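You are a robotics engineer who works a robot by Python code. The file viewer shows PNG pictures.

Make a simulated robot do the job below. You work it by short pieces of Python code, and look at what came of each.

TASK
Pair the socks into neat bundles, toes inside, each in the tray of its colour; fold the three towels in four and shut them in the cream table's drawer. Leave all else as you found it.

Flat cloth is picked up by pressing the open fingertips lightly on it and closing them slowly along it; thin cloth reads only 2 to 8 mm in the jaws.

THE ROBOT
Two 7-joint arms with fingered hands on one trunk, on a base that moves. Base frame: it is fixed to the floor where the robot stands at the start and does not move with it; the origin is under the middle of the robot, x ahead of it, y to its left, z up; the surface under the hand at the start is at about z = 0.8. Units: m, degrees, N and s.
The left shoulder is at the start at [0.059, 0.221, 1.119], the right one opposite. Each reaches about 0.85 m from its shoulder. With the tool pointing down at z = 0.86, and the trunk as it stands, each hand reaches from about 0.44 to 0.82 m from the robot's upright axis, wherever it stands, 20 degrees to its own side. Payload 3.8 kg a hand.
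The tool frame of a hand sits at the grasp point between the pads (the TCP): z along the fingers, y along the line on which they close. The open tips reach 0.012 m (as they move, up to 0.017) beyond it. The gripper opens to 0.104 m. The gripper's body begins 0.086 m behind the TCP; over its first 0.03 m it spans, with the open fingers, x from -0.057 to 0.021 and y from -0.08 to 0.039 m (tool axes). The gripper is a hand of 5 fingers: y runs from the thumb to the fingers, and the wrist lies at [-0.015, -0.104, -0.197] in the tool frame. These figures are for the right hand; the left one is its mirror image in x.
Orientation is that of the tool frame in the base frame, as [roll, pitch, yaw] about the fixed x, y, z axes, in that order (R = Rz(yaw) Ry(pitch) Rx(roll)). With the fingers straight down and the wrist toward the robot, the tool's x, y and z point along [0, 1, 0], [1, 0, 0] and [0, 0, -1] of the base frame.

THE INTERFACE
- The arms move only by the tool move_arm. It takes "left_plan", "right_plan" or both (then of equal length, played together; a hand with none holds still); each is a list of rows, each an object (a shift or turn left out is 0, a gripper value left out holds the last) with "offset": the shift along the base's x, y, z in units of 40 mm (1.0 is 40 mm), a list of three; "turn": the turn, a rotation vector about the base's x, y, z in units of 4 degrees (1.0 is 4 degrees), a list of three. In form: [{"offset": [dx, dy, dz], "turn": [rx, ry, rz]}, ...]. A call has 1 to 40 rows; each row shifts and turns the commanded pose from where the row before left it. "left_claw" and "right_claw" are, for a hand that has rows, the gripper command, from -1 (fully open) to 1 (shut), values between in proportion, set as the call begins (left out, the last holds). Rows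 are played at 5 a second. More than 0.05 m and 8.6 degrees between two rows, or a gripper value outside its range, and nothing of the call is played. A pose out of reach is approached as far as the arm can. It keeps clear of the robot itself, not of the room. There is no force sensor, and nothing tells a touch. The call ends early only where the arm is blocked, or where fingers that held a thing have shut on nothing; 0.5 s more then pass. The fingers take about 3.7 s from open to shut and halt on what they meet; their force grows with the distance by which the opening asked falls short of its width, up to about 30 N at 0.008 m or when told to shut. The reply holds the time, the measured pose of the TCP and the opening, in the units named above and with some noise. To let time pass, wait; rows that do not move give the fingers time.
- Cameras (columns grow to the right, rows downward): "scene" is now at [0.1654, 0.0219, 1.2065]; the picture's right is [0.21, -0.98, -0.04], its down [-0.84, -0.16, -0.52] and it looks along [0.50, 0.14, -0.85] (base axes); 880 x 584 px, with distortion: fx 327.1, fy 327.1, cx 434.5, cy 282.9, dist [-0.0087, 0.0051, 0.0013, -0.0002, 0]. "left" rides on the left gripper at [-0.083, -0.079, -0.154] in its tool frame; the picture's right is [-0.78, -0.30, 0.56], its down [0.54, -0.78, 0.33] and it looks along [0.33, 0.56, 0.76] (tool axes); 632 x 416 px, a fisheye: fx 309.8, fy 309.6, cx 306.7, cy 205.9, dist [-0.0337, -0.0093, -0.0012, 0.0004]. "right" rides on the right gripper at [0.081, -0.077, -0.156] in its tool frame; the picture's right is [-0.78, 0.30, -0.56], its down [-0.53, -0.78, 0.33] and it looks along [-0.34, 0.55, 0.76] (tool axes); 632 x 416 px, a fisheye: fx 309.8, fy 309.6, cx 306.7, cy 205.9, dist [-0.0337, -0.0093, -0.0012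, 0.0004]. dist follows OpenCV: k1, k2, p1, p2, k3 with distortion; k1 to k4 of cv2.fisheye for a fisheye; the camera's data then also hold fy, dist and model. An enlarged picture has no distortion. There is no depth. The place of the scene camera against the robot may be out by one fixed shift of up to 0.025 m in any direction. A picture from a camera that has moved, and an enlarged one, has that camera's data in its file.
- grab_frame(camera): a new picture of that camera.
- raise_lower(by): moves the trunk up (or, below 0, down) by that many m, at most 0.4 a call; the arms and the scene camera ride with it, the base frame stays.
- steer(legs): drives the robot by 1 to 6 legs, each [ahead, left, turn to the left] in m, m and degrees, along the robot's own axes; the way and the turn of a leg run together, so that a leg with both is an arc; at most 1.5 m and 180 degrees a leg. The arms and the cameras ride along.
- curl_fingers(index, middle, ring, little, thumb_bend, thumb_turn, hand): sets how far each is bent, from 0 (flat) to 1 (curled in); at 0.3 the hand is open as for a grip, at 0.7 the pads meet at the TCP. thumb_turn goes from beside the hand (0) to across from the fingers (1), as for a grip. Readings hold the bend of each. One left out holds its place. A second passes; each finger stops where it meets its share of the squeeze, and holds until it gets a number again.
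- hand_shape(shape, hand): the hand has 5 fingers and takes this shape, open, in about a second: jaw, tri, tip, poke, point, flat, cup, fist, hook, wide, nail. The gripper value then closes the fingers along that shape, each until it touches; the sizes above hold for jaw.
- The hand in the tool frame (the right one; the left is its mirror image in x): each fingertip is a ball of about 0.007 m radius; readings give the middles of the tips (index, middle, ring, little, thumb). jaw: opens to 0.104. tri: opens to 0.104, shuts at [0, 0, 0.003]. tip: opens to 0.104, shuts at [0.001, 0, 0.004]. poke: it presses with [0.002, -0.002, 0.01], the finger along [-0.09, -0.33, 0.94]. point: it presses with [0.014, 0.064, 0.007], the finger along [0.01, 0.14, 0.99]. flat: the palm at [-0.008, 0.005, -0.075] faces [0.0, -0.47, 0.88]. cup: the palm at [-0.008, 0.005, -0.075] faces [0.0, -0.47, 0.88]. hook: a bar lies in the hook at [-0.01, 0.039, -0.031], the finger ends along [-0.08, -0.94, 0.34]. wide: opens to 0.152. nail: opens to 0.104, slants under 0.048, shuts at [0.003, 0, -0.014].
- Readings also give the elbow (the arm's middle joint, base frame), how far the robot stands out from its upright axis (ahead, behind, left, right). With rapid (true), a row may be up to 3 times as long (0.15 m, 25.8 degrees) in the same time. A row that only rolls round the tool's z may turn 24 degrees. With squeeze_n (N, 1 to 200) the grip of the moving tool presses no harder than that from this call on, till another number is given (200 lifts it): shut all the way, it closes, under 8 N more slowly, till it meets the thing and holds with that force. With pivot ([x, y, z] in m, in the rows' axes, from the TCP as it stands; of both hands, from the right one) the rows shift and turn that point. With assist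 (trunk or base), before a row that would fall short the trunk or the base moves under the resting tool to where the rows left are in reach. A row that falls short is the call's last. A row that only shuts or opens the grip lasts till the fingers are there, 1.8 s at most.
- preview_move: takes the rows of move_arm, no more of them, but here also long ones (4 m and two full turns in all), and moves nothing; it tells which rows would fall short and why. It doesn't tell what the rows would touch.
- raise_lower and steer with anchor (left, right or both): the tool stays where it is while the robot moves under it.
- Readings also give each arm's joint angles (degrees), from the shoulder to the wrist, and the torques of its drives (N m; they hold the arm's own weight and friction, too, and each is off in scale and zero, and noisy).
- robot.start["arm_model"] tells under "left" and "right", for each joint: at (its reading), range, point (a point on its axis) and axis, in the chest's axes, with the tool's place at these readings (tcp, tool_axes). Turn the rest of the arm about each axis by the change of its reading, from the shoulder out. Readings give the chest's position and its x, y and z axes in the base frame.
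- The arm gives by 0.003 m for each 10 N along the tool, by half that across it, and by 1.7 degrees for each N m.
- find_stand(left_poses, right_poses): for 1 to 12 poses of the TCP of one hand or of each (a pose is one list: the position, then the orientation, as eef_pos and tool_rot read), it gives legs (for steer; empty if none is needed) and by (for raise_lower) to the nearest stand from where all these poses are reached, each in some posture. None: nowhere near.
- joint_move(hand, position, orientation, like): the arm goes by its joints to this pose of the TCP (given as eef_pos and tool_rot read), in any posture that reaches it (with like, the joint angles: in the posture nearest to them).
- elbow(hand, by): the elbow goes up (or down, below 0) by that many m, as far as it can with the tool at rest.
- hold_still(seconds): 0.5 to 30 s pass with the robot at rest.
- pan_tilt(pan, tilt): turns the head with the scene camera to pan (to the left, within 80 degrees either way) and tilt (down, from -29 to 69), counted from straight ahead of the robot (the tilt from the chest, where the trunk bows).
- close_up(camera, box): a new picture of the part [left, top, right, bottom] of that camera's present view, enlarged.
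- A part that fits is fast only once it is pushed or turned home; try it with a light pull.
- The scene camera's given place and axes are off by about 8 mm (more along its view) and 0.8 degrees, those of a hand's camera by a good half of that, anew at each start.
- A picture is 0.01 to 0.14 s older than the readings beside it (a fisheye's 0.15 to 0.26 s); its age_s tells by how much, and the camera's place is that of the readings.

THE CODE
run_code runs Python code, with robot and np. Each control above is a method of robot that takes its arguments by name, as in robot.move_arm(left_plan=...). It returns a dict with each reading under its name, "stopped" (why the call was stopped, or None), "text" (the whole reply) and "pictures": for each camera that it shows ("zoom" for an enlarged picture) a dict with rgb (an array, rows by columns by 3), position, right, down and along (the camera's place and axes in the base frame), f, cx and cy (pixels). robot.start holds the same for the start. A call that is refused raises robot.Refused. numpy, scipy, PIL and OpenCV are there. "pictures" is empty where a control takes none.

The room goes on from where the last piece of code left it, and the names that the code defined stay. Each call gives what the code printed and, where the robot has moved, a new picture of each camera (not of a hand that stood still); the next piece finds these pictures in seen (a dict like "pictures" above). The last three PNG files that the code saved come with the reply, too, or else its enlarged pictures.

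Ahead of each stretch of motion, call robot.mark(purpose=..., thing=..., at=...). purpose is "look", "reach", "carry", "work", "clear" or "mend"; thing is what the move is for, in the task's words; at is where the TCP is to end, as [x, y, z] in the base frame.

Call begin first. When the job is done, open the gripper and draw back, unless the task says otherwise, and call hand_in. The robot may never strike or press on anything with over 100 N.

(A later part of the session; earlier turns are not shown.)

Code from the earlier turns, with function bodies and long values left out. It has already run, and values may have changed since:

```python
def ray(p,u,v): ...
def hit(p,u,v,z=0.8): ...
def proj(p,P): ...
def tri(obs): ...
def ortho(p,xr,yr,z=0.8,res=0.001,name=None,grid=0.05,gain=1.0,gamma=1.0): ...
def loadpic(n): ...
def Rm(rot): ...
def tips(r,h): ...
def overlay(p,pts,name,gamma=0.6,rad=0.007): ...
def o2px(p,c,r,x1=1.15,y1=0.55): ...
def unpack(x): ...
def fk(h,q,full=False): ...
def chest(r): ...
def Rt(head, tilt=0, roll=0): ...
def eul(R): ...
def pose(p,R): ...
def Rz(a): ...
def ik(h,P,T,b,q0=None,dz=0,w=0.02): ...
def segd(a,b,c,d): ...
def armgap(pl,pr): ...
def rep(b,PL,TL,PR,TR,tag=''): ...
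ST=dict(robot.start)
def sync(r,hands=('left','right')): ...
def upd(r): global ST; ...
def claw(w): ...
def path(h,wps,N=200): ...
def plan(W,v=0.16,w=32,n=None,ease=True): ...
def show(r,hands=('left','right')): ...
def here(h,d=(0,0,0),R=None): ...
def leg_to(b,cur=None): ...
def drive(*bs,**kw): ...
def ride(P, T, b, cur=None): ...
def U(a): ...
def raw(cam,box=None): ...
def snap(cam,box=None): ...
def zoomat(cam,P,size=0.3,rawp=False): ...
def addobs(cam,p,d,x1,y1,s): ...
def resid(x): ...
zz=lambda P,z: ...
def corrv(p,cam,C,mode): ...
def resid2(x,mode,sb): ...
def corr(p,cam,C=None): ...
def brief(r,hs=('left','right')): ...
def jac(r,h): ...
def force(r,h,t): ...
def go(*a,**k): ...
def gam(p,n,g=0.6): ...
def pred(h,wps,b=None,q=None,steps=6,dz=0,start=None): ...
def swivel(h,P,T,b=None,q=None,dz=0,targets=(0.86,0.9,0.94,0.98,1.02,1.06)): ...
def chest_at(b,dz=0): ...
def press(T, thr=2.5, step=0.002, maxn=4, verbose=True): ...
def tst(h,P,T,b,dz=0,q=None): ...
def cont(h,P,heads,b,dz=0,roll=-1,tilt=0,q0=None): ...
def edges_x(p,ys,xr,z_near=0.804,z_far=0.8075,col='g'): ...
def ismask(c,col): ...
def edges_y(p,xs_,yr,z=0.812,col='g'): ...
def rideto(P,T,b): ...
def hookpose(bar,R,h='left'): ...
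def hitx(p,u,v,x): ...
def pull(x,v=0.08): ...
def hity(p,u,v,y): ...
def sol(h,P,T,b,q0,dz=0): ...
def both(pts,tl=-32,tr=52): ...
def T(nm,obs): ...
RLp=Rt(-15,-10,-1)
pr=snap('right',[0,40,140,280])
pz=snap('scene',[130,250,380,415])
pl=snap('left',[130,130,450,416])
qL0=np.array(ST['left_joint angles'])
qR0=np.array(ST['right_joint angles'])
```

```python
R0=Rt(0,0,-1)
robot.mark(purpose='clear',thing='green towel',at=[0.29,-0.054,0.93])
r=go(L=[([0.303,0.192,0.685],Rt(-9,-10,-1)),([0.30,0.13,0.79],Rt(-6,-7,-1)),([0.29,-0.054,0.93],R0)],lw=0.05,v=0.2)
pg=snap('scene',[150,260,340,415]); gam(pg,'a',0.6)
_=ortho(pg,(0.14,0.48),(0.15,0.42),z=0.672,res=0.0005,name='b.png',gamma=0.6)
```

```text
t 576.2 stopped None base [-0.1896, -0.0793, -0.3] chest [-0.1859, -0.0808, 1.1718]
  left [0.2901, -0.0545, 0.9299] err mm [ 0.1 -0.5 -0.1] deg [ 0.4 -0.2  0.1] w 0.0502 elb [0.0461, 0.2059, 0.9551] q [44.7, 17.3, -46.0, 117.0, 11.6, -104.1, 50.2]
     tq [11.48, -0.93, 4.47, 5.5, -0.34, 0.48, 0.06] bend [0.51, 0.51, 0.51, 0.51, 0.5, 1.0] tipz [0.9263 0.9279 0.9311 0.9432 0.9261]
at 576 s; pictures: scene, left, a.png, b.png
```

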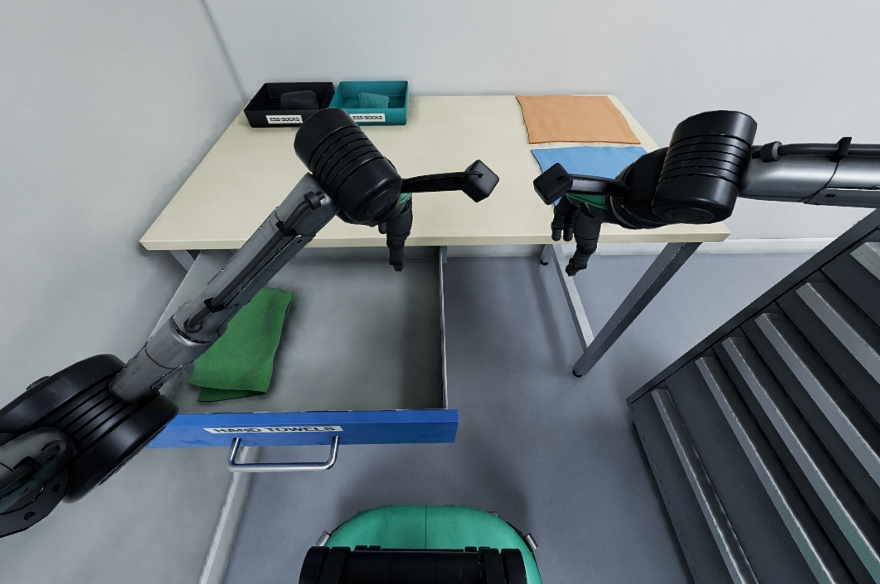

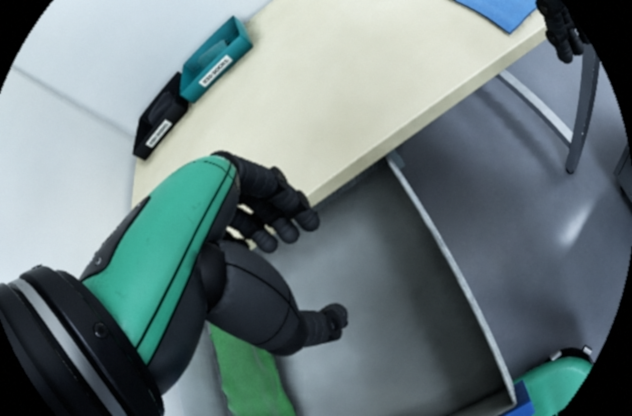

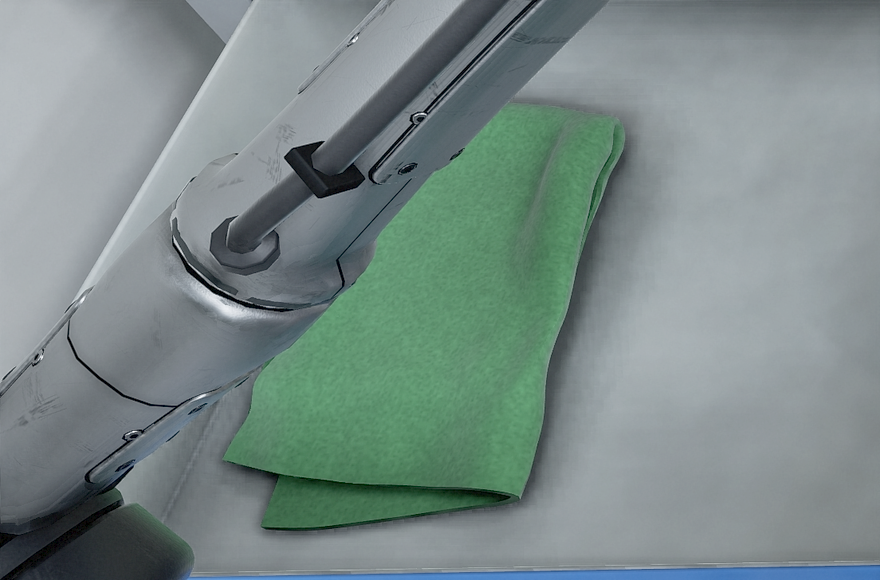

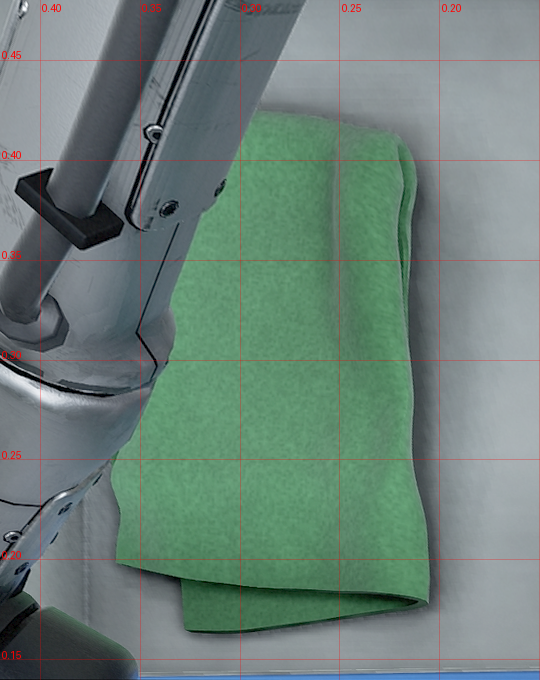

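```python
robot.mark(purpose='reach',thing='blue towel',at=[0.59,-0.395,0.93])
r=drive((-0.15,-0.42,0),(0.11,-0.42,0))
ps=snap('scene'); 
_=ortho(ps,(0.42,1.16),(-0.75,-0.2),z=0.806,res=0.001,name='a.png',gamma=0.8)
pl=snap('left');pr=snap('right')
_=ortho(pl,(0.42,0.9),(-0.75,-0.25),z=0.806,res=0.0008,name='b.png',gamma=0.8)
_=ortho(pr,(0.42,0.9),(-0.75,-0.25),z=0.806,res=0.0008,name='c.png',gamma=0.8)
```

```text
t 581.0 stopped None base [0.1071, -0.4235, 0.2] chest [0.1124, -0.4217, 1.1718]
  left [0.5882, -0.3919, 0.9304] err mm [0. 0. 0.] deg [0. 0. 0.] w 0.0502 elb [0.3431, -0.1331, 0.955] q [44.6, 17.4, -46.0, 117.0, 11.7, -104.0, 50.2]
     tq [11.53, -0.87, 4.18, 5.32, -0.52, 0.45, 0.12] bend [0.51, 0.51, 0.51, 0.51, 0.5, 1.0] tipz [0.9268 0.9284 0.9315 0.9436 0.9266]
  right [0.591, -0.6273, 0.9311] err mm [0. 0. 0.] deg [0. 0. 0.] w 0.0496 elb [0.2917, -0.899, 1.2079] q [119.8, 65.9, -122.5, 126.8, 53.0, -58.9, 73.2]
     tq [12.18, -2.33, 7.43, 1.33, -0.91, 0.09, -0.1] bend [0.51, 0.51, 0.51, 0.51, 0.51, 1.0] tipz [0.9277 0.9284 0.9321 0.9431 0.9272]
at 581 s; pictures: scene, right, left, a.png, b.png, c.png
```

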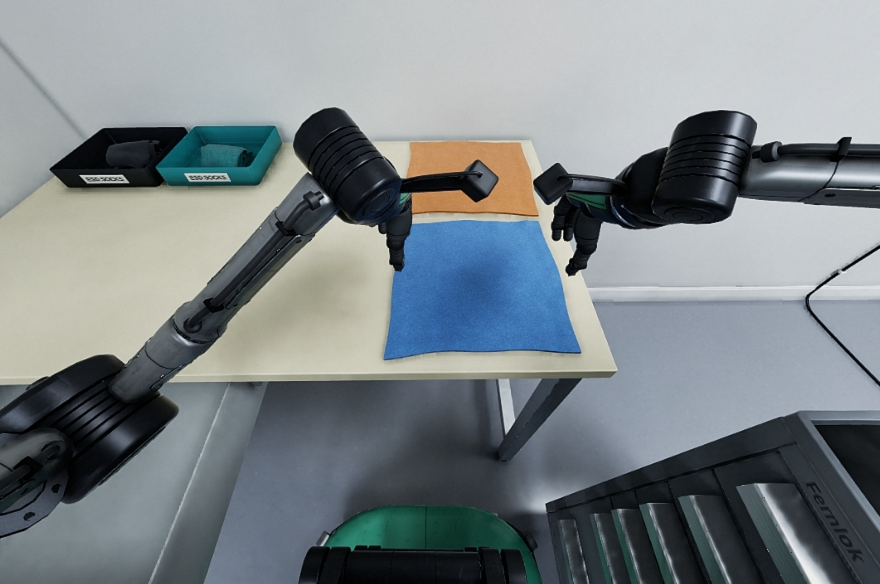

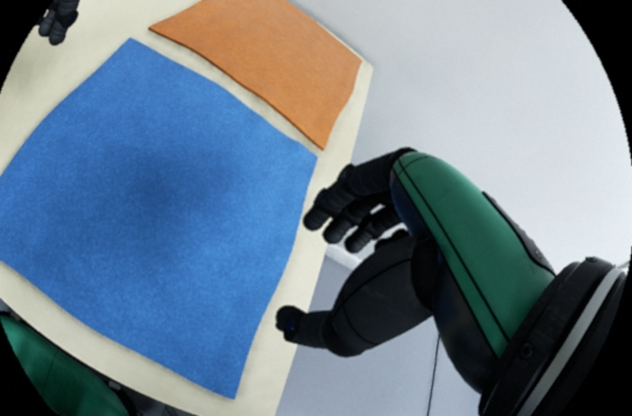

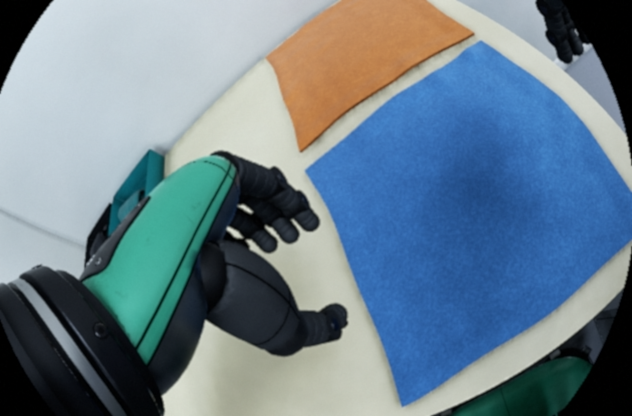

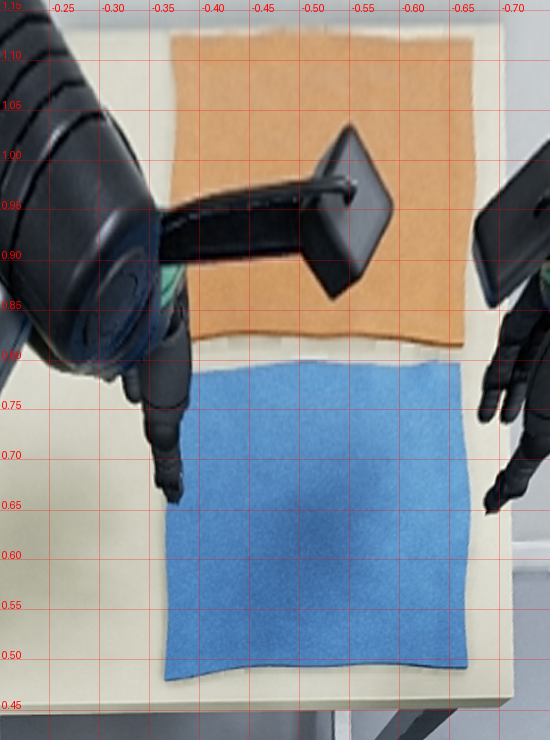

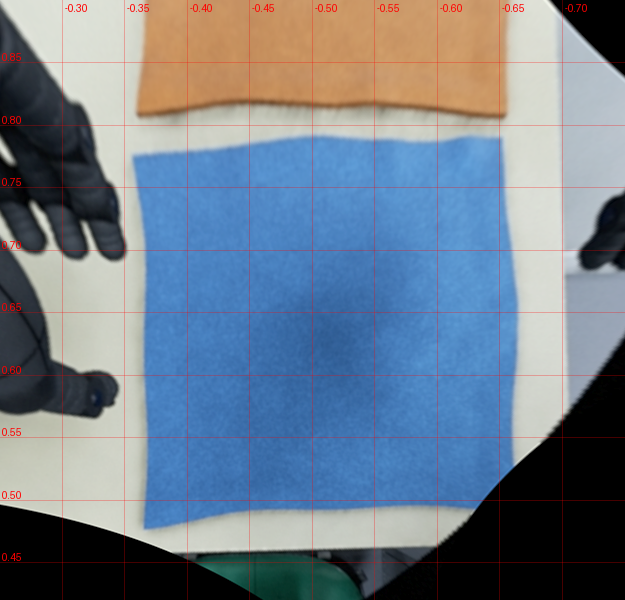

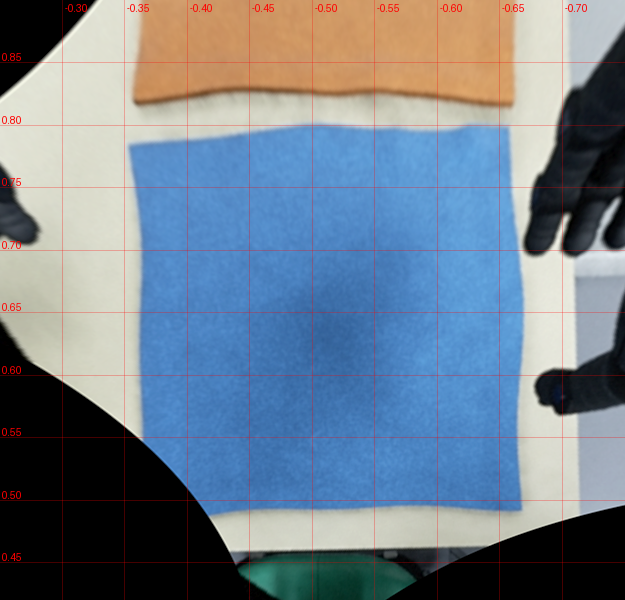

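```python
R1=Rt(2.5,0,-1)
PL=np.array([0.634,-0.393]);PR=np.array([0.645,-0.638])
WL=[([*PL,0.86],R1),([*PL,0.812],R1),([0.62,-0.385,0.90],R1),([0.575,-0.34,0.985],Rt(0,0,-4)),([0.62,-0.33,0.935],Rt(0,0,-2)),([0.735,-0.33,0.823],Rt(0,0,5))]
WR=[([*PR,0.86],R1),([*PR,0.816],R1),([0.628,-0.63,0.905],R1),([0.575,-0.585,0.99],Rt(0,0,-4)),([0.62,-0.575,0.94],Rt(0,0,-2)),([0.735,-0.575,0.829],Rt(0,0,5))]
pred('left',WL);pred('right',WR)
```

```text
left [ 0.634 -0.393  0.86 ] err 0.0 q [ 43.  17. -48. 104.   8. -91.  51.] elbow [ 0.334 -0.137  0.947] minz 0.947
left [ 0.634 -0.393  0.812] err 0.0 q [ 39.  17. -50. 100.   6. -84.  53.] elbow [ 0.32  -0.135  0.937] minz 0.937
left [ 0.62  -0.385  0.9  ] err 0.0 q [ 44.  18. -46. 110.  11. -97.  50.] elbow [ 0.34  -0.132  0.953] minz 0.939
left [ 0.575 -0.34   0.985] err 0.0 q [  45.   24.  -38.  127.   18. -109.   47.] elbow [ 0.339 -0.098  0.967] minz 0.955
left [ 0.62  -0.33   0.935] err 0.0 q [ 43.  25. -38. 117.  18. -98.  44.] elbow [ 0.331 -0.093  0.962] minz 0.962
left [ 0.735 -0.33   0.823] err 0.0 q [ 51.  14. -41.  75.  20. -76.  34.] elbow [ 0.369 -0.147  0.978] minz 0.962
right [ 0.645 -0.638  0.86 ] err 0.0 q [ 110.   57. -125.  111.   48.  -46.   73.] elbow [ 0.331 -0.875  1.192] minz 1.192
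right [ 0.645 -0.638  0.816] err 0.0 q [ 104.   55. -125.  107.   41.  -43.   78.] elbow [ 0.342 -0.867  1.174] minz 1.174
right [ 0.628 -0.63   0.905] err 0.0 q [ 116.   61. -123.  117.   53.  -52.   70.] elbow [ 0.315 -0.884  1.205] minz 1.180
right [ 0.575 -0.585  0.99 ] err 0.0 q [ 125.   61. -117.  132.   58.  -67.   79.] elbow [ 0.303 -0.886  1.232] minz 1.209
right [ 0.62  -0.575  0.94 ] err 0.0 q [ 118.   53. -119.  120.   55.  -61.   80.] elbow [ 0.342 -0.859  1.224] minz 1.224
right [ 0.735 -0.575  0.829] err 0.0 q [ 101.   33. -118.   79.   67.  -45.   63.] elbow [ 0.414 -0.777  1.17 ] minz 1.170
at 581 s; pictures: none, as the robot has not moved
```

```python
robot.mark(purpose='reach',thing='blue towel',at=[0.645,-0.638,0.815])
r=go(L=[([0.63,-0.393,0.87],R1),([*PL,0.828],R1)],R=[([0.64,-0.637,0.873],R1),([*PR,0.832],R1)],v=0.15,quiet=True)
r=press({'left':([*PL,0.812],R1),'right':([*PR,0.8165],R1)},thr=2.5,maxn=3)
brief(r,['left','right'])
pl=snap('left',[200,150,450,400]); gam(pl,'b',0.7)
pr=snap('right',[180,150,430,400]); gam(pr,'c',0.7)
```

```text
press {'left': (0.812, -0.5, -0.1), 'right': (0.8165, 0.3, 1.1)}
  press {'left': (0.81, 2.2, 1.9), 'right': (0.8145, 5.8, 2.9)}
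  press {'left': (0.808, 4.1, 3.3), 'right': (0.8145, 6.4, 3.1)}
l cmdz 0.8080 z 0.8113 rot [0.1 0.  0. ] w 0.0499 tq [9.74, -1.41, 2.65, 4.45, 0.23, -0.07, 0.01] tipz [0.0042, 0.0042, -0.0003, -0.0123, 0.0024]
r cmdz 0.8145 z 0.8176 rot [ 0.3 -0.2  0.2] w 0.0499 tq [11.28, -0.5, 5.09, 1.34, -0.52, -0.09, -0.17] tipz [0.0041, 0.0033, -0.0004, -0.0114, 0.0032]
at 585 s; pictures: scene, right, left, b.png, c.png
```

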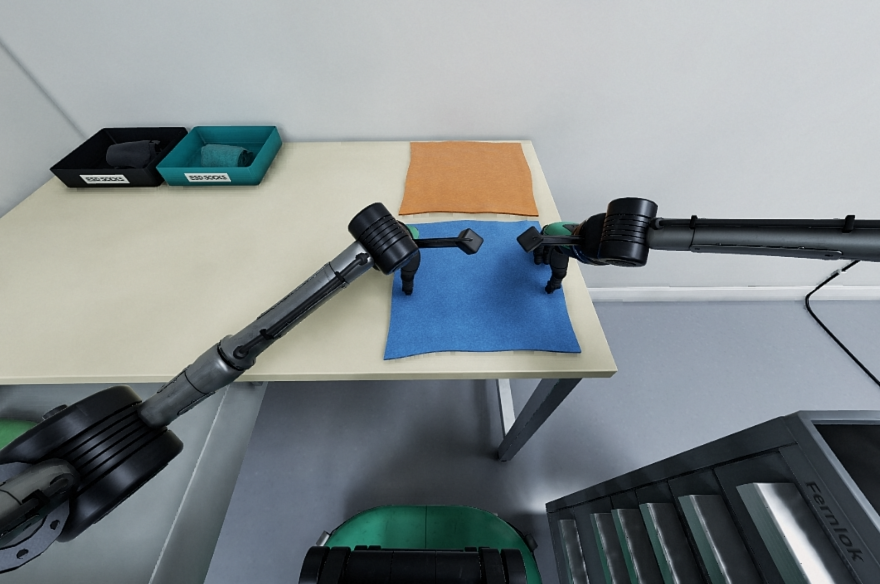

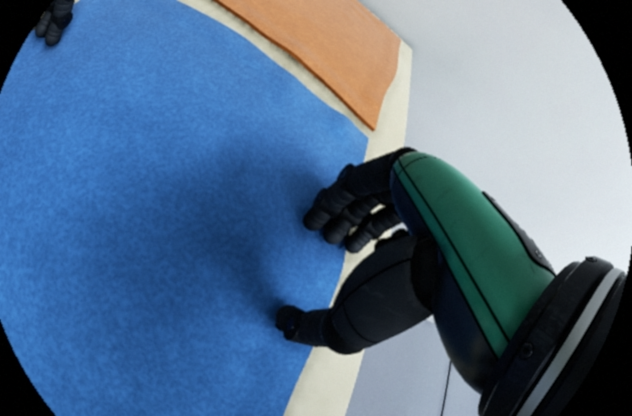

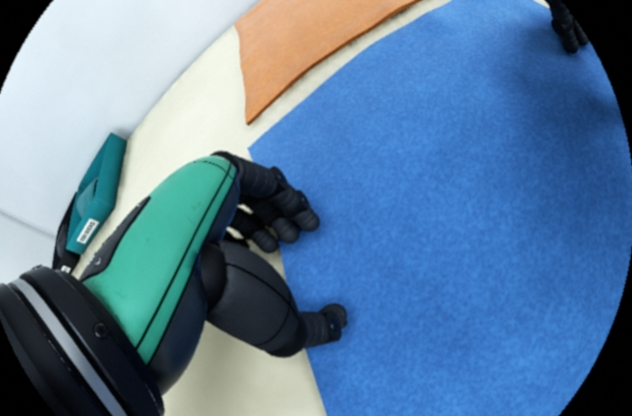

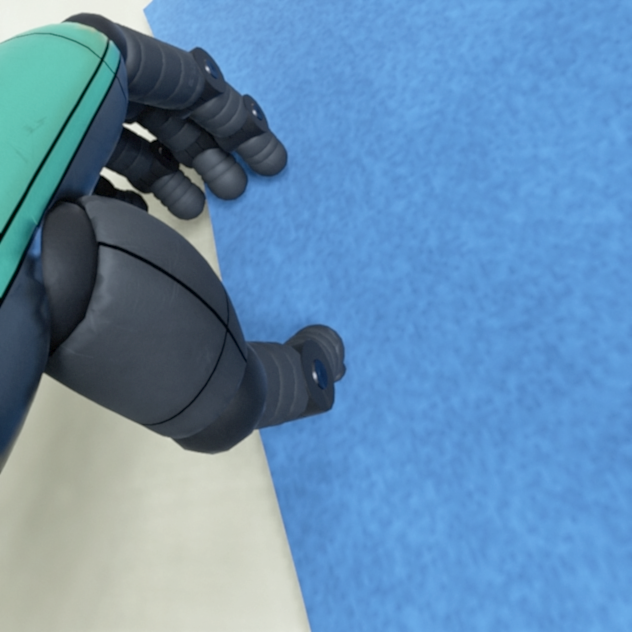

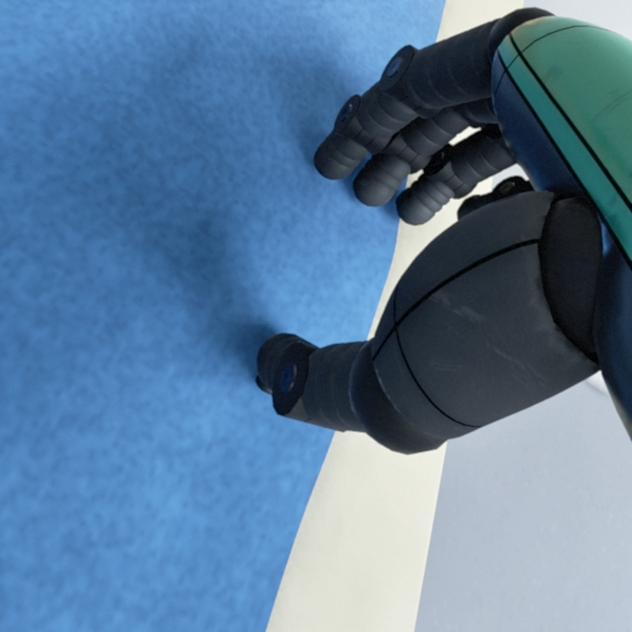

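```python
r=go(L=[here('left',[0,0,0.001])],R=[here('right',[0,0,0.0005])],lw=0,rw=0,n=12,quiet=True)
brief(r,['left','right'])
pl=snap('left',[200,150,450,400]); gam(pl,'b',0.7)
pr=snap('right',[180,150,430,400]); gam(pr,'c',0.7)
ps=snap('scene',[360,190,620,390]); gam(ps,'a',0.8)
```

```text
l cmdz 0.8090 z 0.8133 rot [-0.2 -0.3 -0.1] w 0.0 tq [8.06, 0.69, 2.01, 2.95, 0.2, -0.55, -0.05] tipz [0.0054, 0.0049, -0.0002, -0.0122, 0.0035]
r cmdz 0.8150 z 0.8186 rot [ 0.4 -0.5  0.3] w 0.0 tq [11.08, 0.01, 4.16, 1.11, -0.33, -0.44, -0.24] tipz [0.0044, 0.0046, 0.0, -0.0118, 0.003]
at 590 s; pictures: scene, right, left, b.png, c.png, a.png
```

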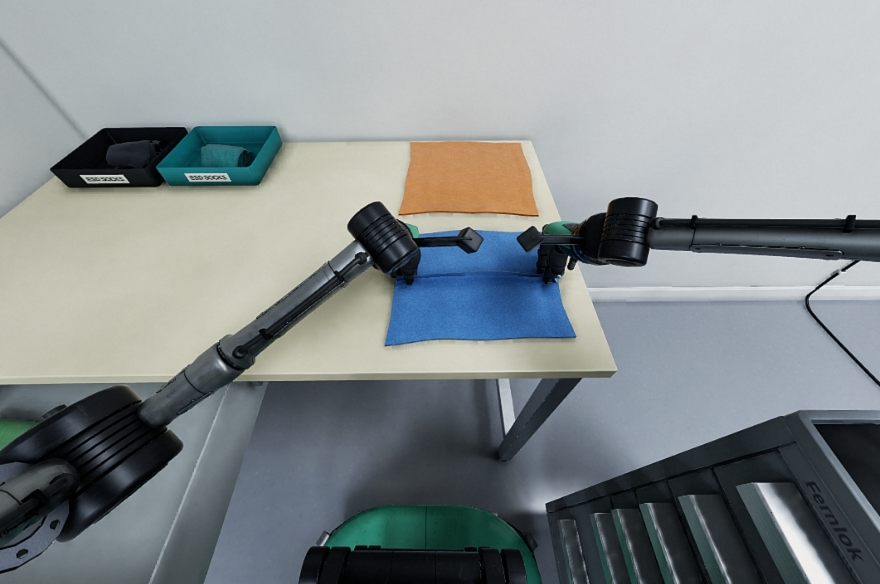

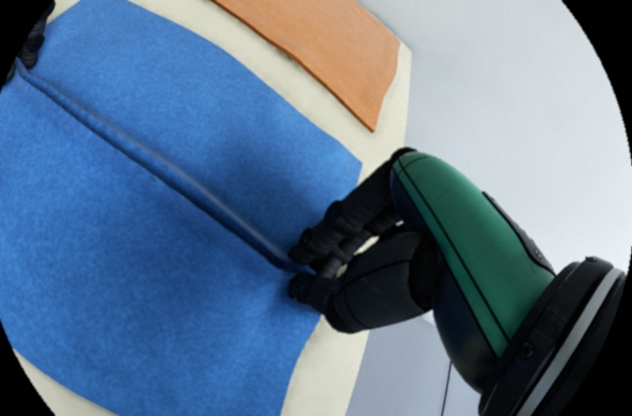

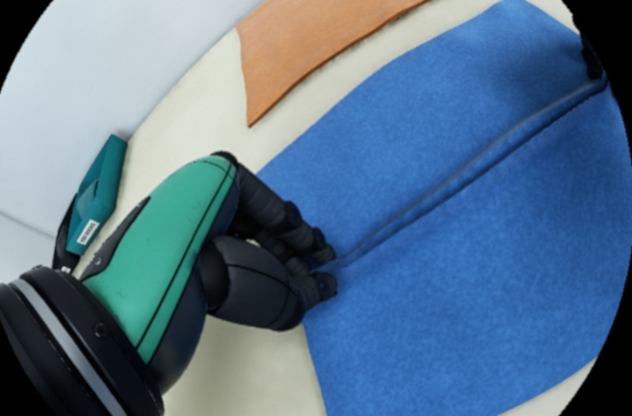

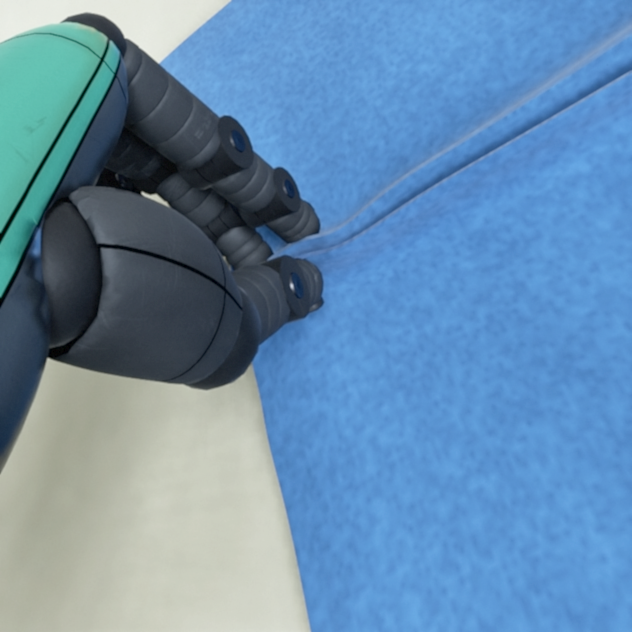

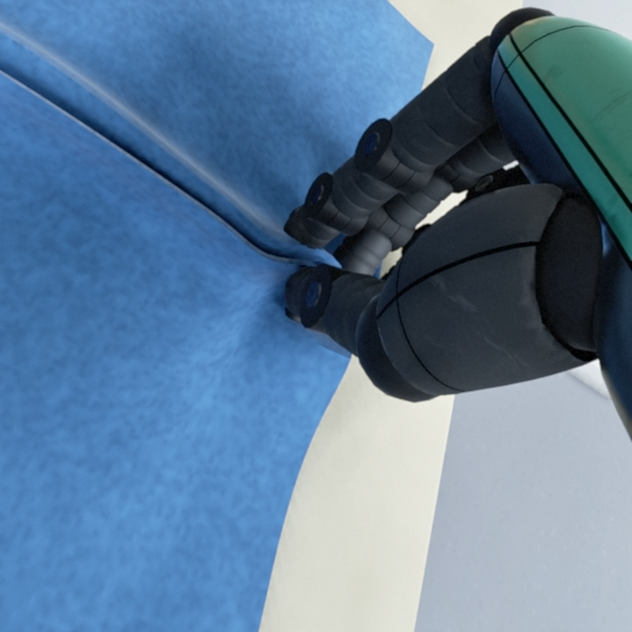

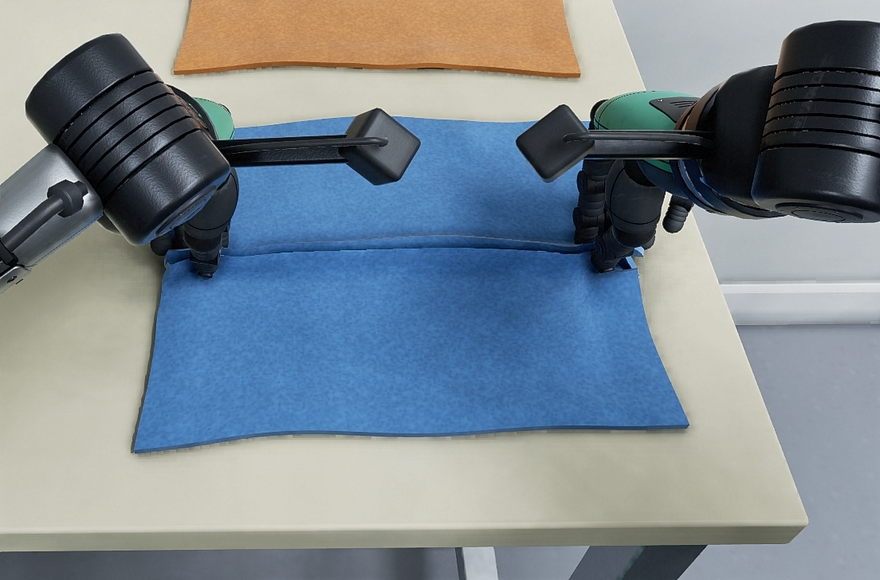

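```python
robot.mark(purpose='work',thing='blue towel',at=[0.578,-0.585,0.99])
r=go(L=[([0.632,-0.392,0.85],R1),([0.615,-0.378,0.92],R1),([0.578,-0.339,0.985],Rt(0,0,-3))],R=[([0.643,-0.637,0.855],R1),([0.623,-0.623,0.925],R1),([0.578,-0.585,0.99],Rt(0,0,-3))],v=0.12)
ps=snap('scene',[280,120,680,400]); gam(ps,'a',0.8)
pl=snap('left',[150,60,632,416]); gam(pl,'b',0.7)
pr=snap('right',[0,60,480,416]); gam(pr,'c',0.7)
```

```text
t 592.7 stopped None base [0.1072, -0.4235, 0.2] chest [0.1132, -0.4218, 1.1725]
  left [0.5788, -0.3399, 0.9843] err mm [ 0.8 -0.9 -0.7] deg [-0.2 -0.2  0. ] w 0.0 elb [0.3408, -0.101, 0.967] q [45.2, 23.2, -37.1, 126.1, 18.4, -109.0, 46.1]
     tq [12.12, 0.48, 4.58, 3.72, -0.66, 0.09, -0.03] bend [0.67, 0.71, 0.72, 0.72, 0.68, 1.0] tipz [0.9792 0.9795 0.9844 0.9964 0.9802]
  right [0.5779, -0.5849, 0.9892] err mm [-0.1  0.1 -0.8] deg [0.3 0.2 0.2] w 0.0 elb [0.3059, -0.888, 1.2221] q [120.3, 62.1, -112.1, 130.9, 58.6, -68.7, 76.5]
     tq [11.93, -1.93, 6.97, -0.13, -1.03, -0.34, -0.22] bend [0.68, 0.71, 0.72, 0.72, 0.67, 1.0] tipz [0.9851 0.9847 0.989  1.0009 0.9856]
at 594 s; pictures: scene, right, left, a.png, b.png, c.png
```

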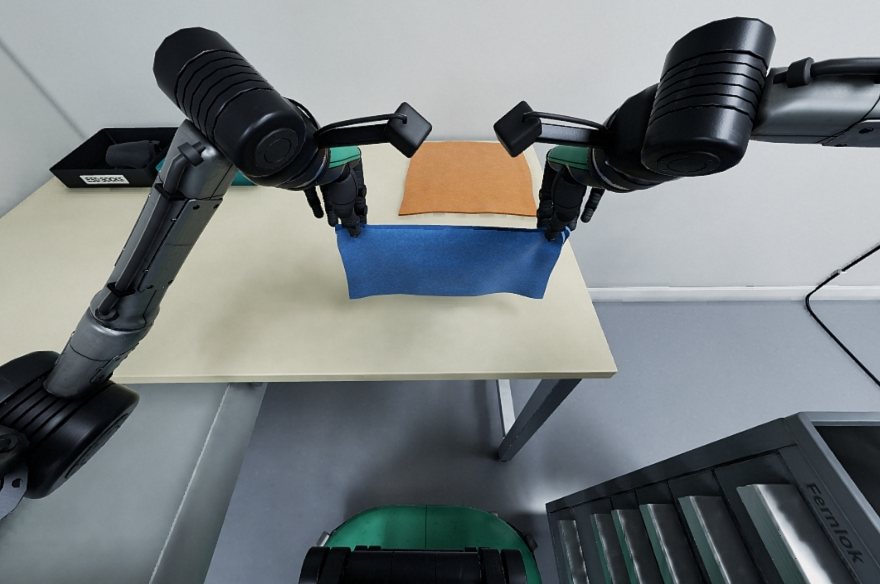

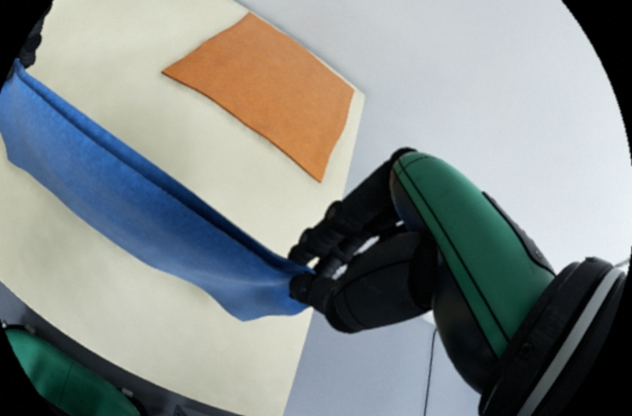

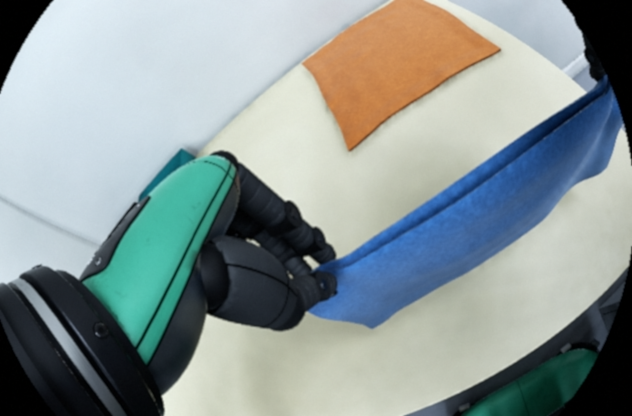

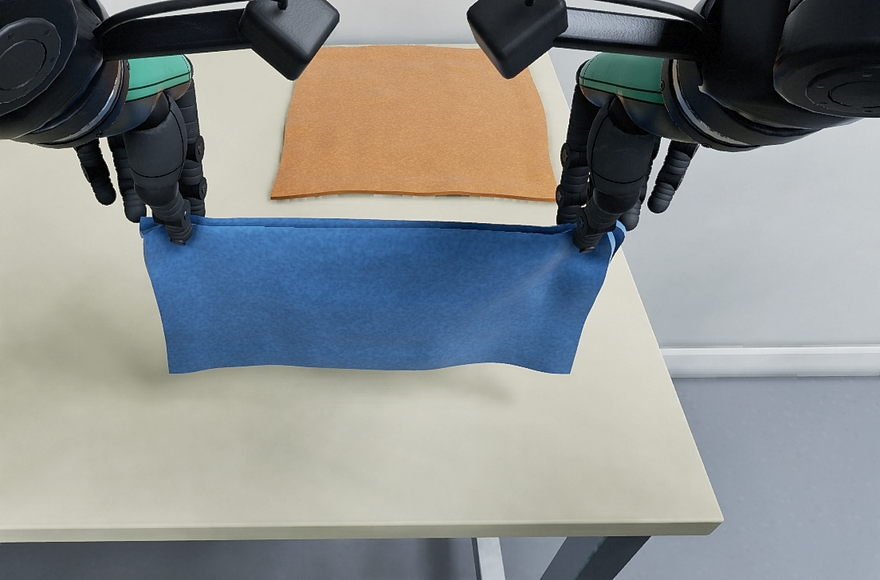

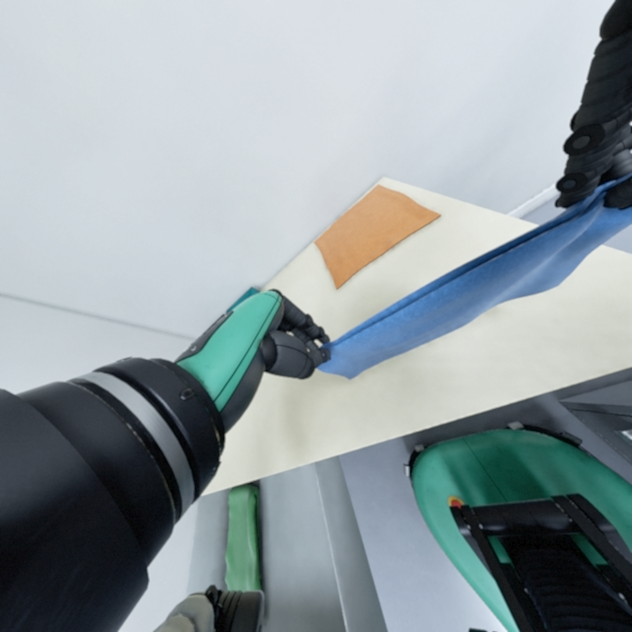

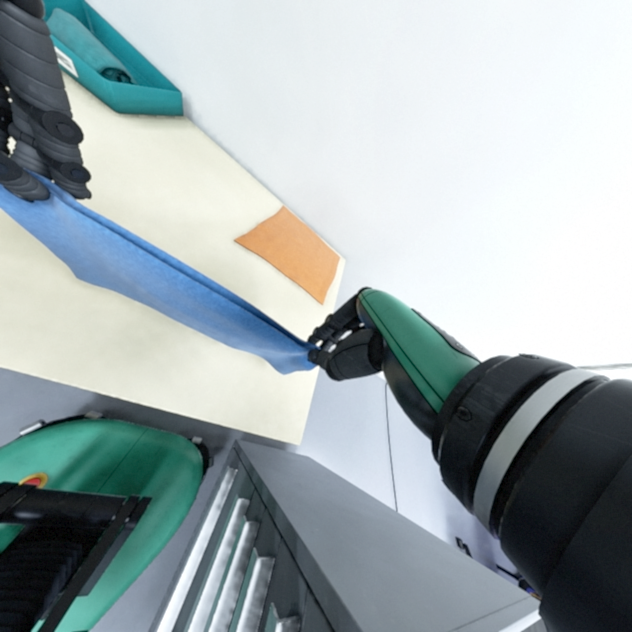

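```python
pS=snap('scene');pL=snap('left');pR=snap('right')
T('near left',[(ps,170,373),(pL,372,328)])
T('near right',[(ps,570,374),(pR,245,321)])
T('near left b',[(ps,170,373),(pR,11,163)])
pz=snap('scene',[520,200,600,260]);gam(pz,'a',0.6)
pr=snap('right',[220,220,360,340]); gam(pr,'c',0.6)
pl=snap('left',[280,220,420,340]); gam(pl,'b',0.6)
```

```text
near left [ 0.557 -0.31   0.854] [0. 0.]
near right [ 0.564 -0.613  0.845] [0.3 0.3]
near left b [ 0.563 -0.308  0.845] [1.6 1.6]
at 595 s; pictures: a.png, c.png, b.png
```

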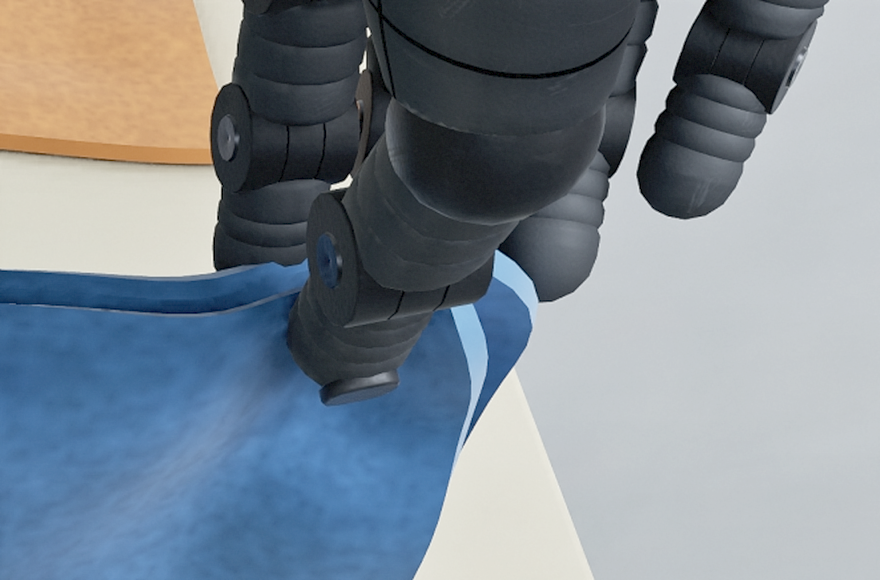

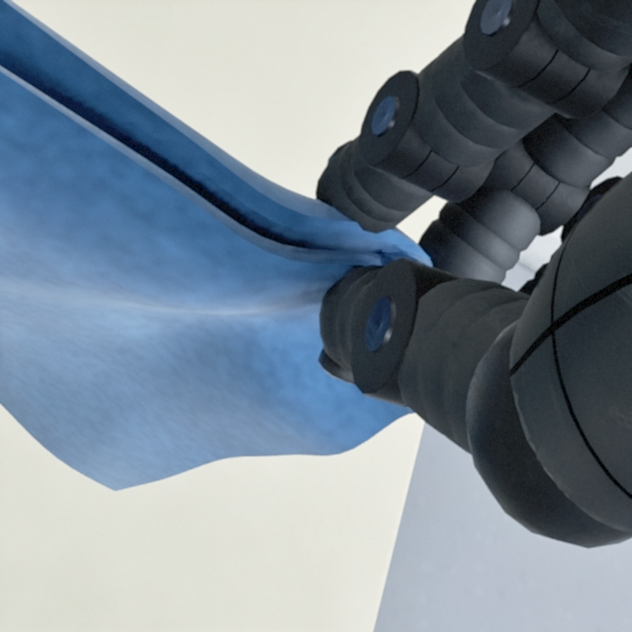

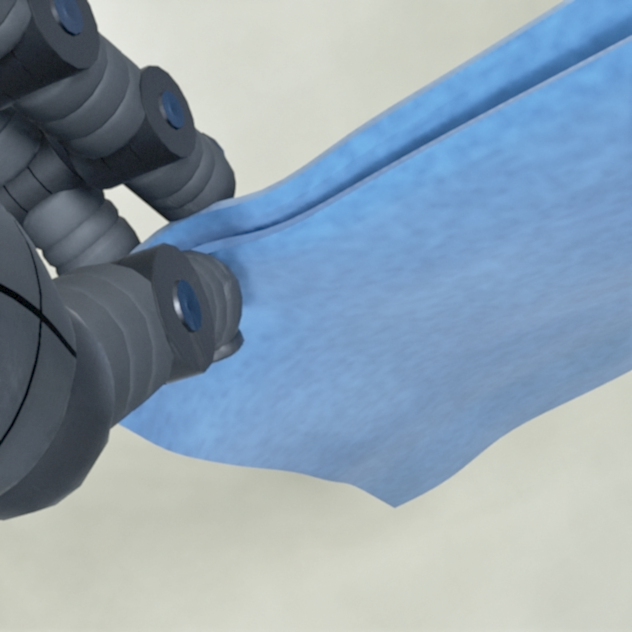

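```python
robot.mark(purpose='work',thing='blue towel',at=[0.728,-0.585,0.829])
yl,yr=-0.339,-0.585
r=go(L=[([0.584,yl,0.962],Rt(0,0,-2)),([0.606,yl,0.937],Rt(0,0,0)),([0.67,yl,0.875],Rt(0,0,3)),([0.728,yl,0.824],Rt(0,0,5))],R=[([0.584,yr,0.966],Rt(0,0,-2)),([0.606,yr,0.941],Rt(0,0,0)),([0.67,yr,0.88],Rt(0,0,3)),([0.728,yr,0.829],Rt(0,0,5))],v=0.11)
ps=snap('scene',[320,170,620,370]); gam(ps,'a',0.8)
pl=snap('left',[230,100,632,416]); gam(pl,'b',0.7)
pr=snap('right',[0,100,400,416]); gam(pr,'c',0.7)
```

```text
t 597.7 stopped None base [0.1072, -0.4235, 0.2] chest [0.1129, -0.422, 1.1723]
  left [0.7286, -0.3396, 0.8246] err mm [ 0.6 -0.6  0.6] deg [-0.1 -0.2  0.1] w 0.0 elb [0.3671, -0.151, 0.974] q [50.4, 13.4, -40.7, 76.9, 18.1, -77.5, 35.3]
     tq [14.56, 1.14, 4.15, 5.72, -0.76, 0.24, 0.04] bend [0.68, 0.71, 0.72, 0.72, 0.68, 1.0] tipz [0.8188 0.8196 0.8248 0.8365 0.822 ]
  right [0.7288, -0.5848, 0.8283] err mm [ 0.8  0.2 -0.7] deg [0.4 0.1 0.1] w 0.0 elb [0.408, -0.79, 1.167] q [99.7, 35.5, -116.8, 81.6, 65.8, -45.7, 62.2]
     tq [17.75, 0.59, 6.4, -0.73, -0.75, -0.39, -0.25] bend [0.68, 0.71, 0.72, 0.72, 0.67, 1.0] tipz [0.8236 0.8234 0.8281 0.8395 0.826 ]
at 598 s; pictures: scene, right, left, a.png, b.png, c.png
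```

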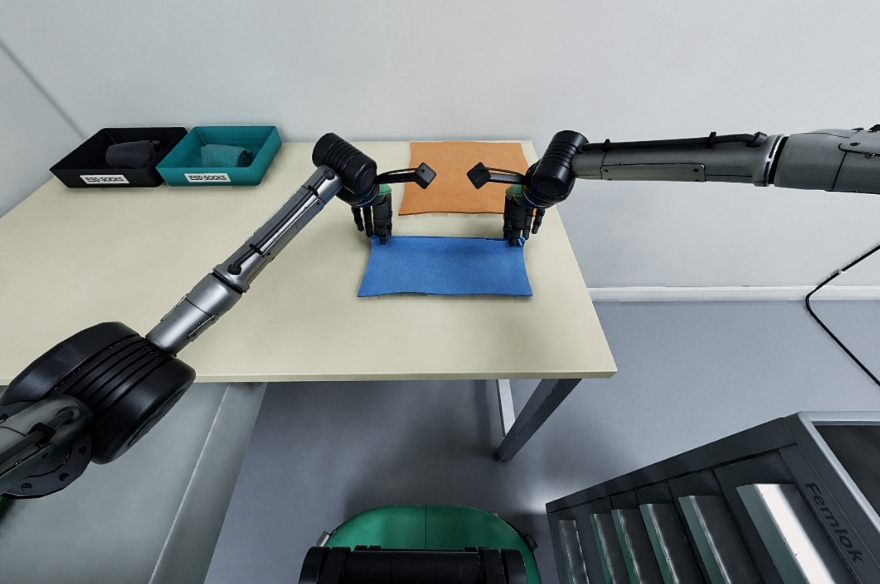

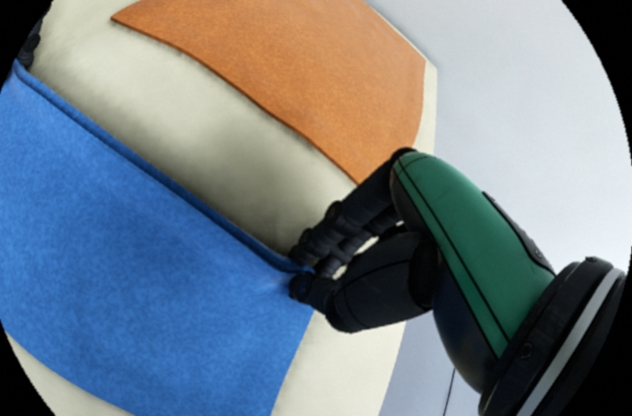

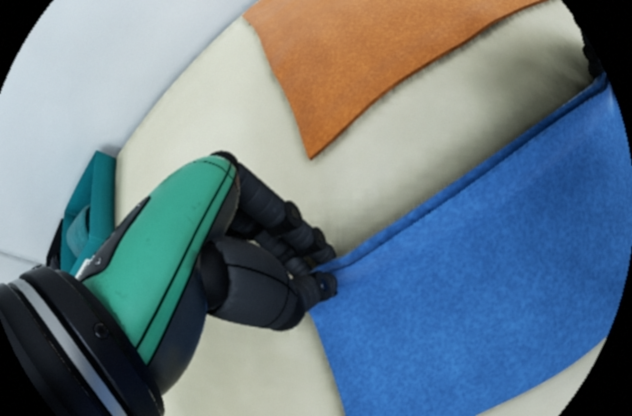

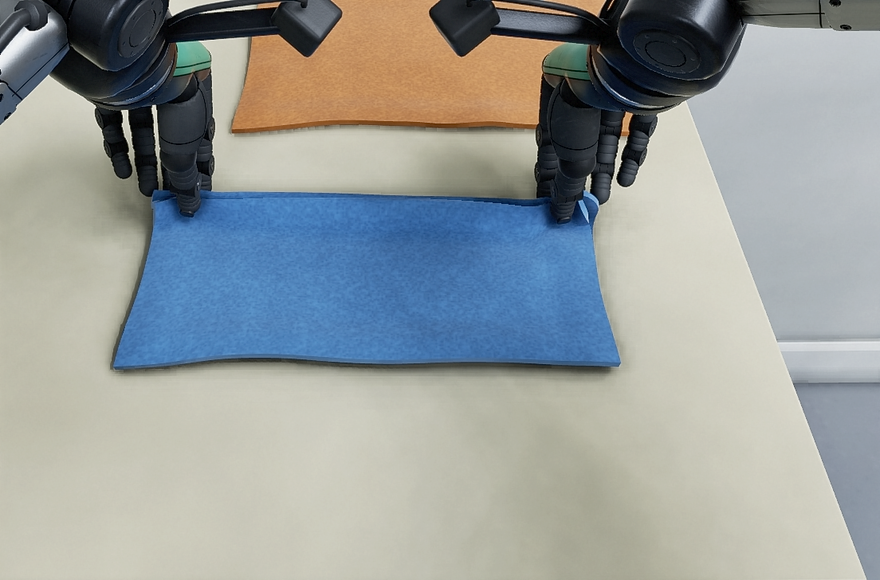

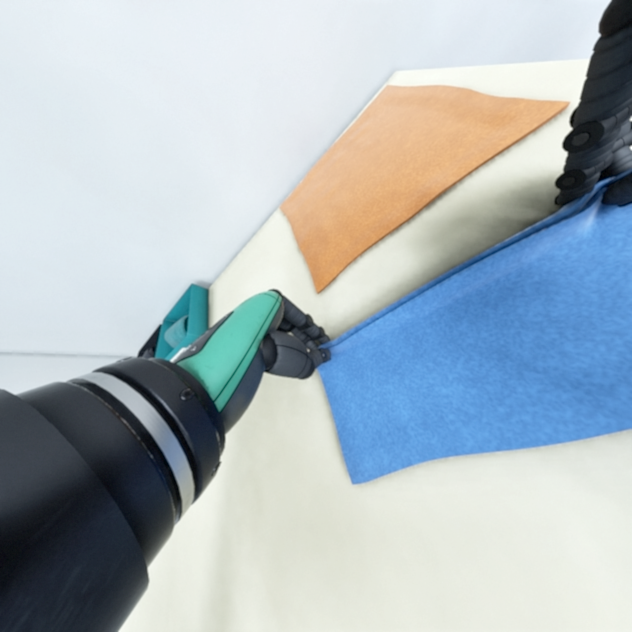

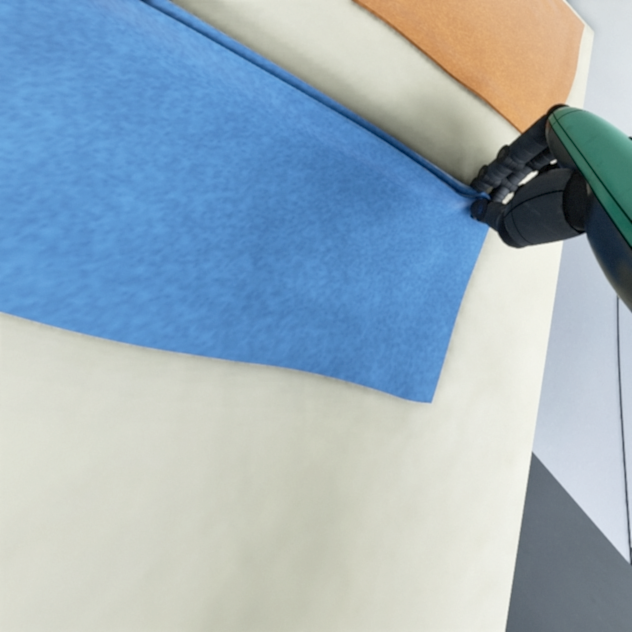

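```python
robot.mark(purpose='clear',thing='blue towel',at=[0.742,-0.585,0.835])
r=go(L=[([0.742,yl,0.827],Rt(0,0,4))],R=[([0.742,yr,0.832],Rt(0,0,4))],lw=0.035,rw=0.035,n=6,quiet=True)
WL=[([0.744,yl,0.86],Rt(-3,0,2)),([0.735,-0.36,0.90],Rt(-45,0,0)),([0.71,-0.45,0.90],Rt(-90,0,-1))]
WR=[([0.742,yr,0.865],Rt(3,0,2)),([0.68,-0.565,0.905],Rt(45,0,0)),([0.60,-0.47,0.905],Rt(90,0,-1))]
pred('left',WL);pred('right',WR)
r=go(L=WL,R=WR,w=40,dry=True)
```

```text
left [ 0.744 -0.339  0.86 ] err 0.0 q [ 53.  14. -40.  78.  20. -77.  32.] elbow [ 0.376 -0.148  0.985] minz 0.981
left [ 0.735 -0.36   0.9  ] err 0.0 q [ 58.  17. -37.  74.  50. -74. -14.] elbow [ 0.389 -0.133  1.008] minz 0.988
left [ 0.71 -0.45  0.9 ] err 0.0 q [ 70.   1. -39.  46.  69. -83. -63.] elbow [ 0.424 -0.214  1.059] minz 1.012
right [ 0.742 -0.585  0.865] err 0.0 q [ 103.   37. -115.   83.   66.  -46.   59.] elbow [ 0.403 -0.797  1.18 ] minz 1.168
right [ 0.68  -0.565  0.905] err 0.0 q [ 103.   50. -109.   94.   95.  -39.   -3.] elbow [ 0.365 -0.846  1.181] minz 1.181
right [ 0.6   -0.47   0.905] err 0.0 q [ 94.  42. -97.  93. 116. -53. -50.] elbow [ 0.392 -0.814  1.153] minz 1.153
14 rows; every row is in reach
left fingertips at the last pose, as now bent (base frame): [[0.705, -0.475, 0.896], [0.722, -0.475, 0.896], [0.738, -0.475, 0.9], [0.753, -0.477, 0.912], [0.711, -0.424, 0.896]]
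right fingertips at the last pose, as now bent (base frame): [[0.595, -0.445, 0.901], [0.612, -0.445, 0.901], [0.628, -0.445, 0.905], [0.644, -0.443, 0.917], [0.601, -0.496, 0.901]]
at 599 s; pictures: scene, right, left
```

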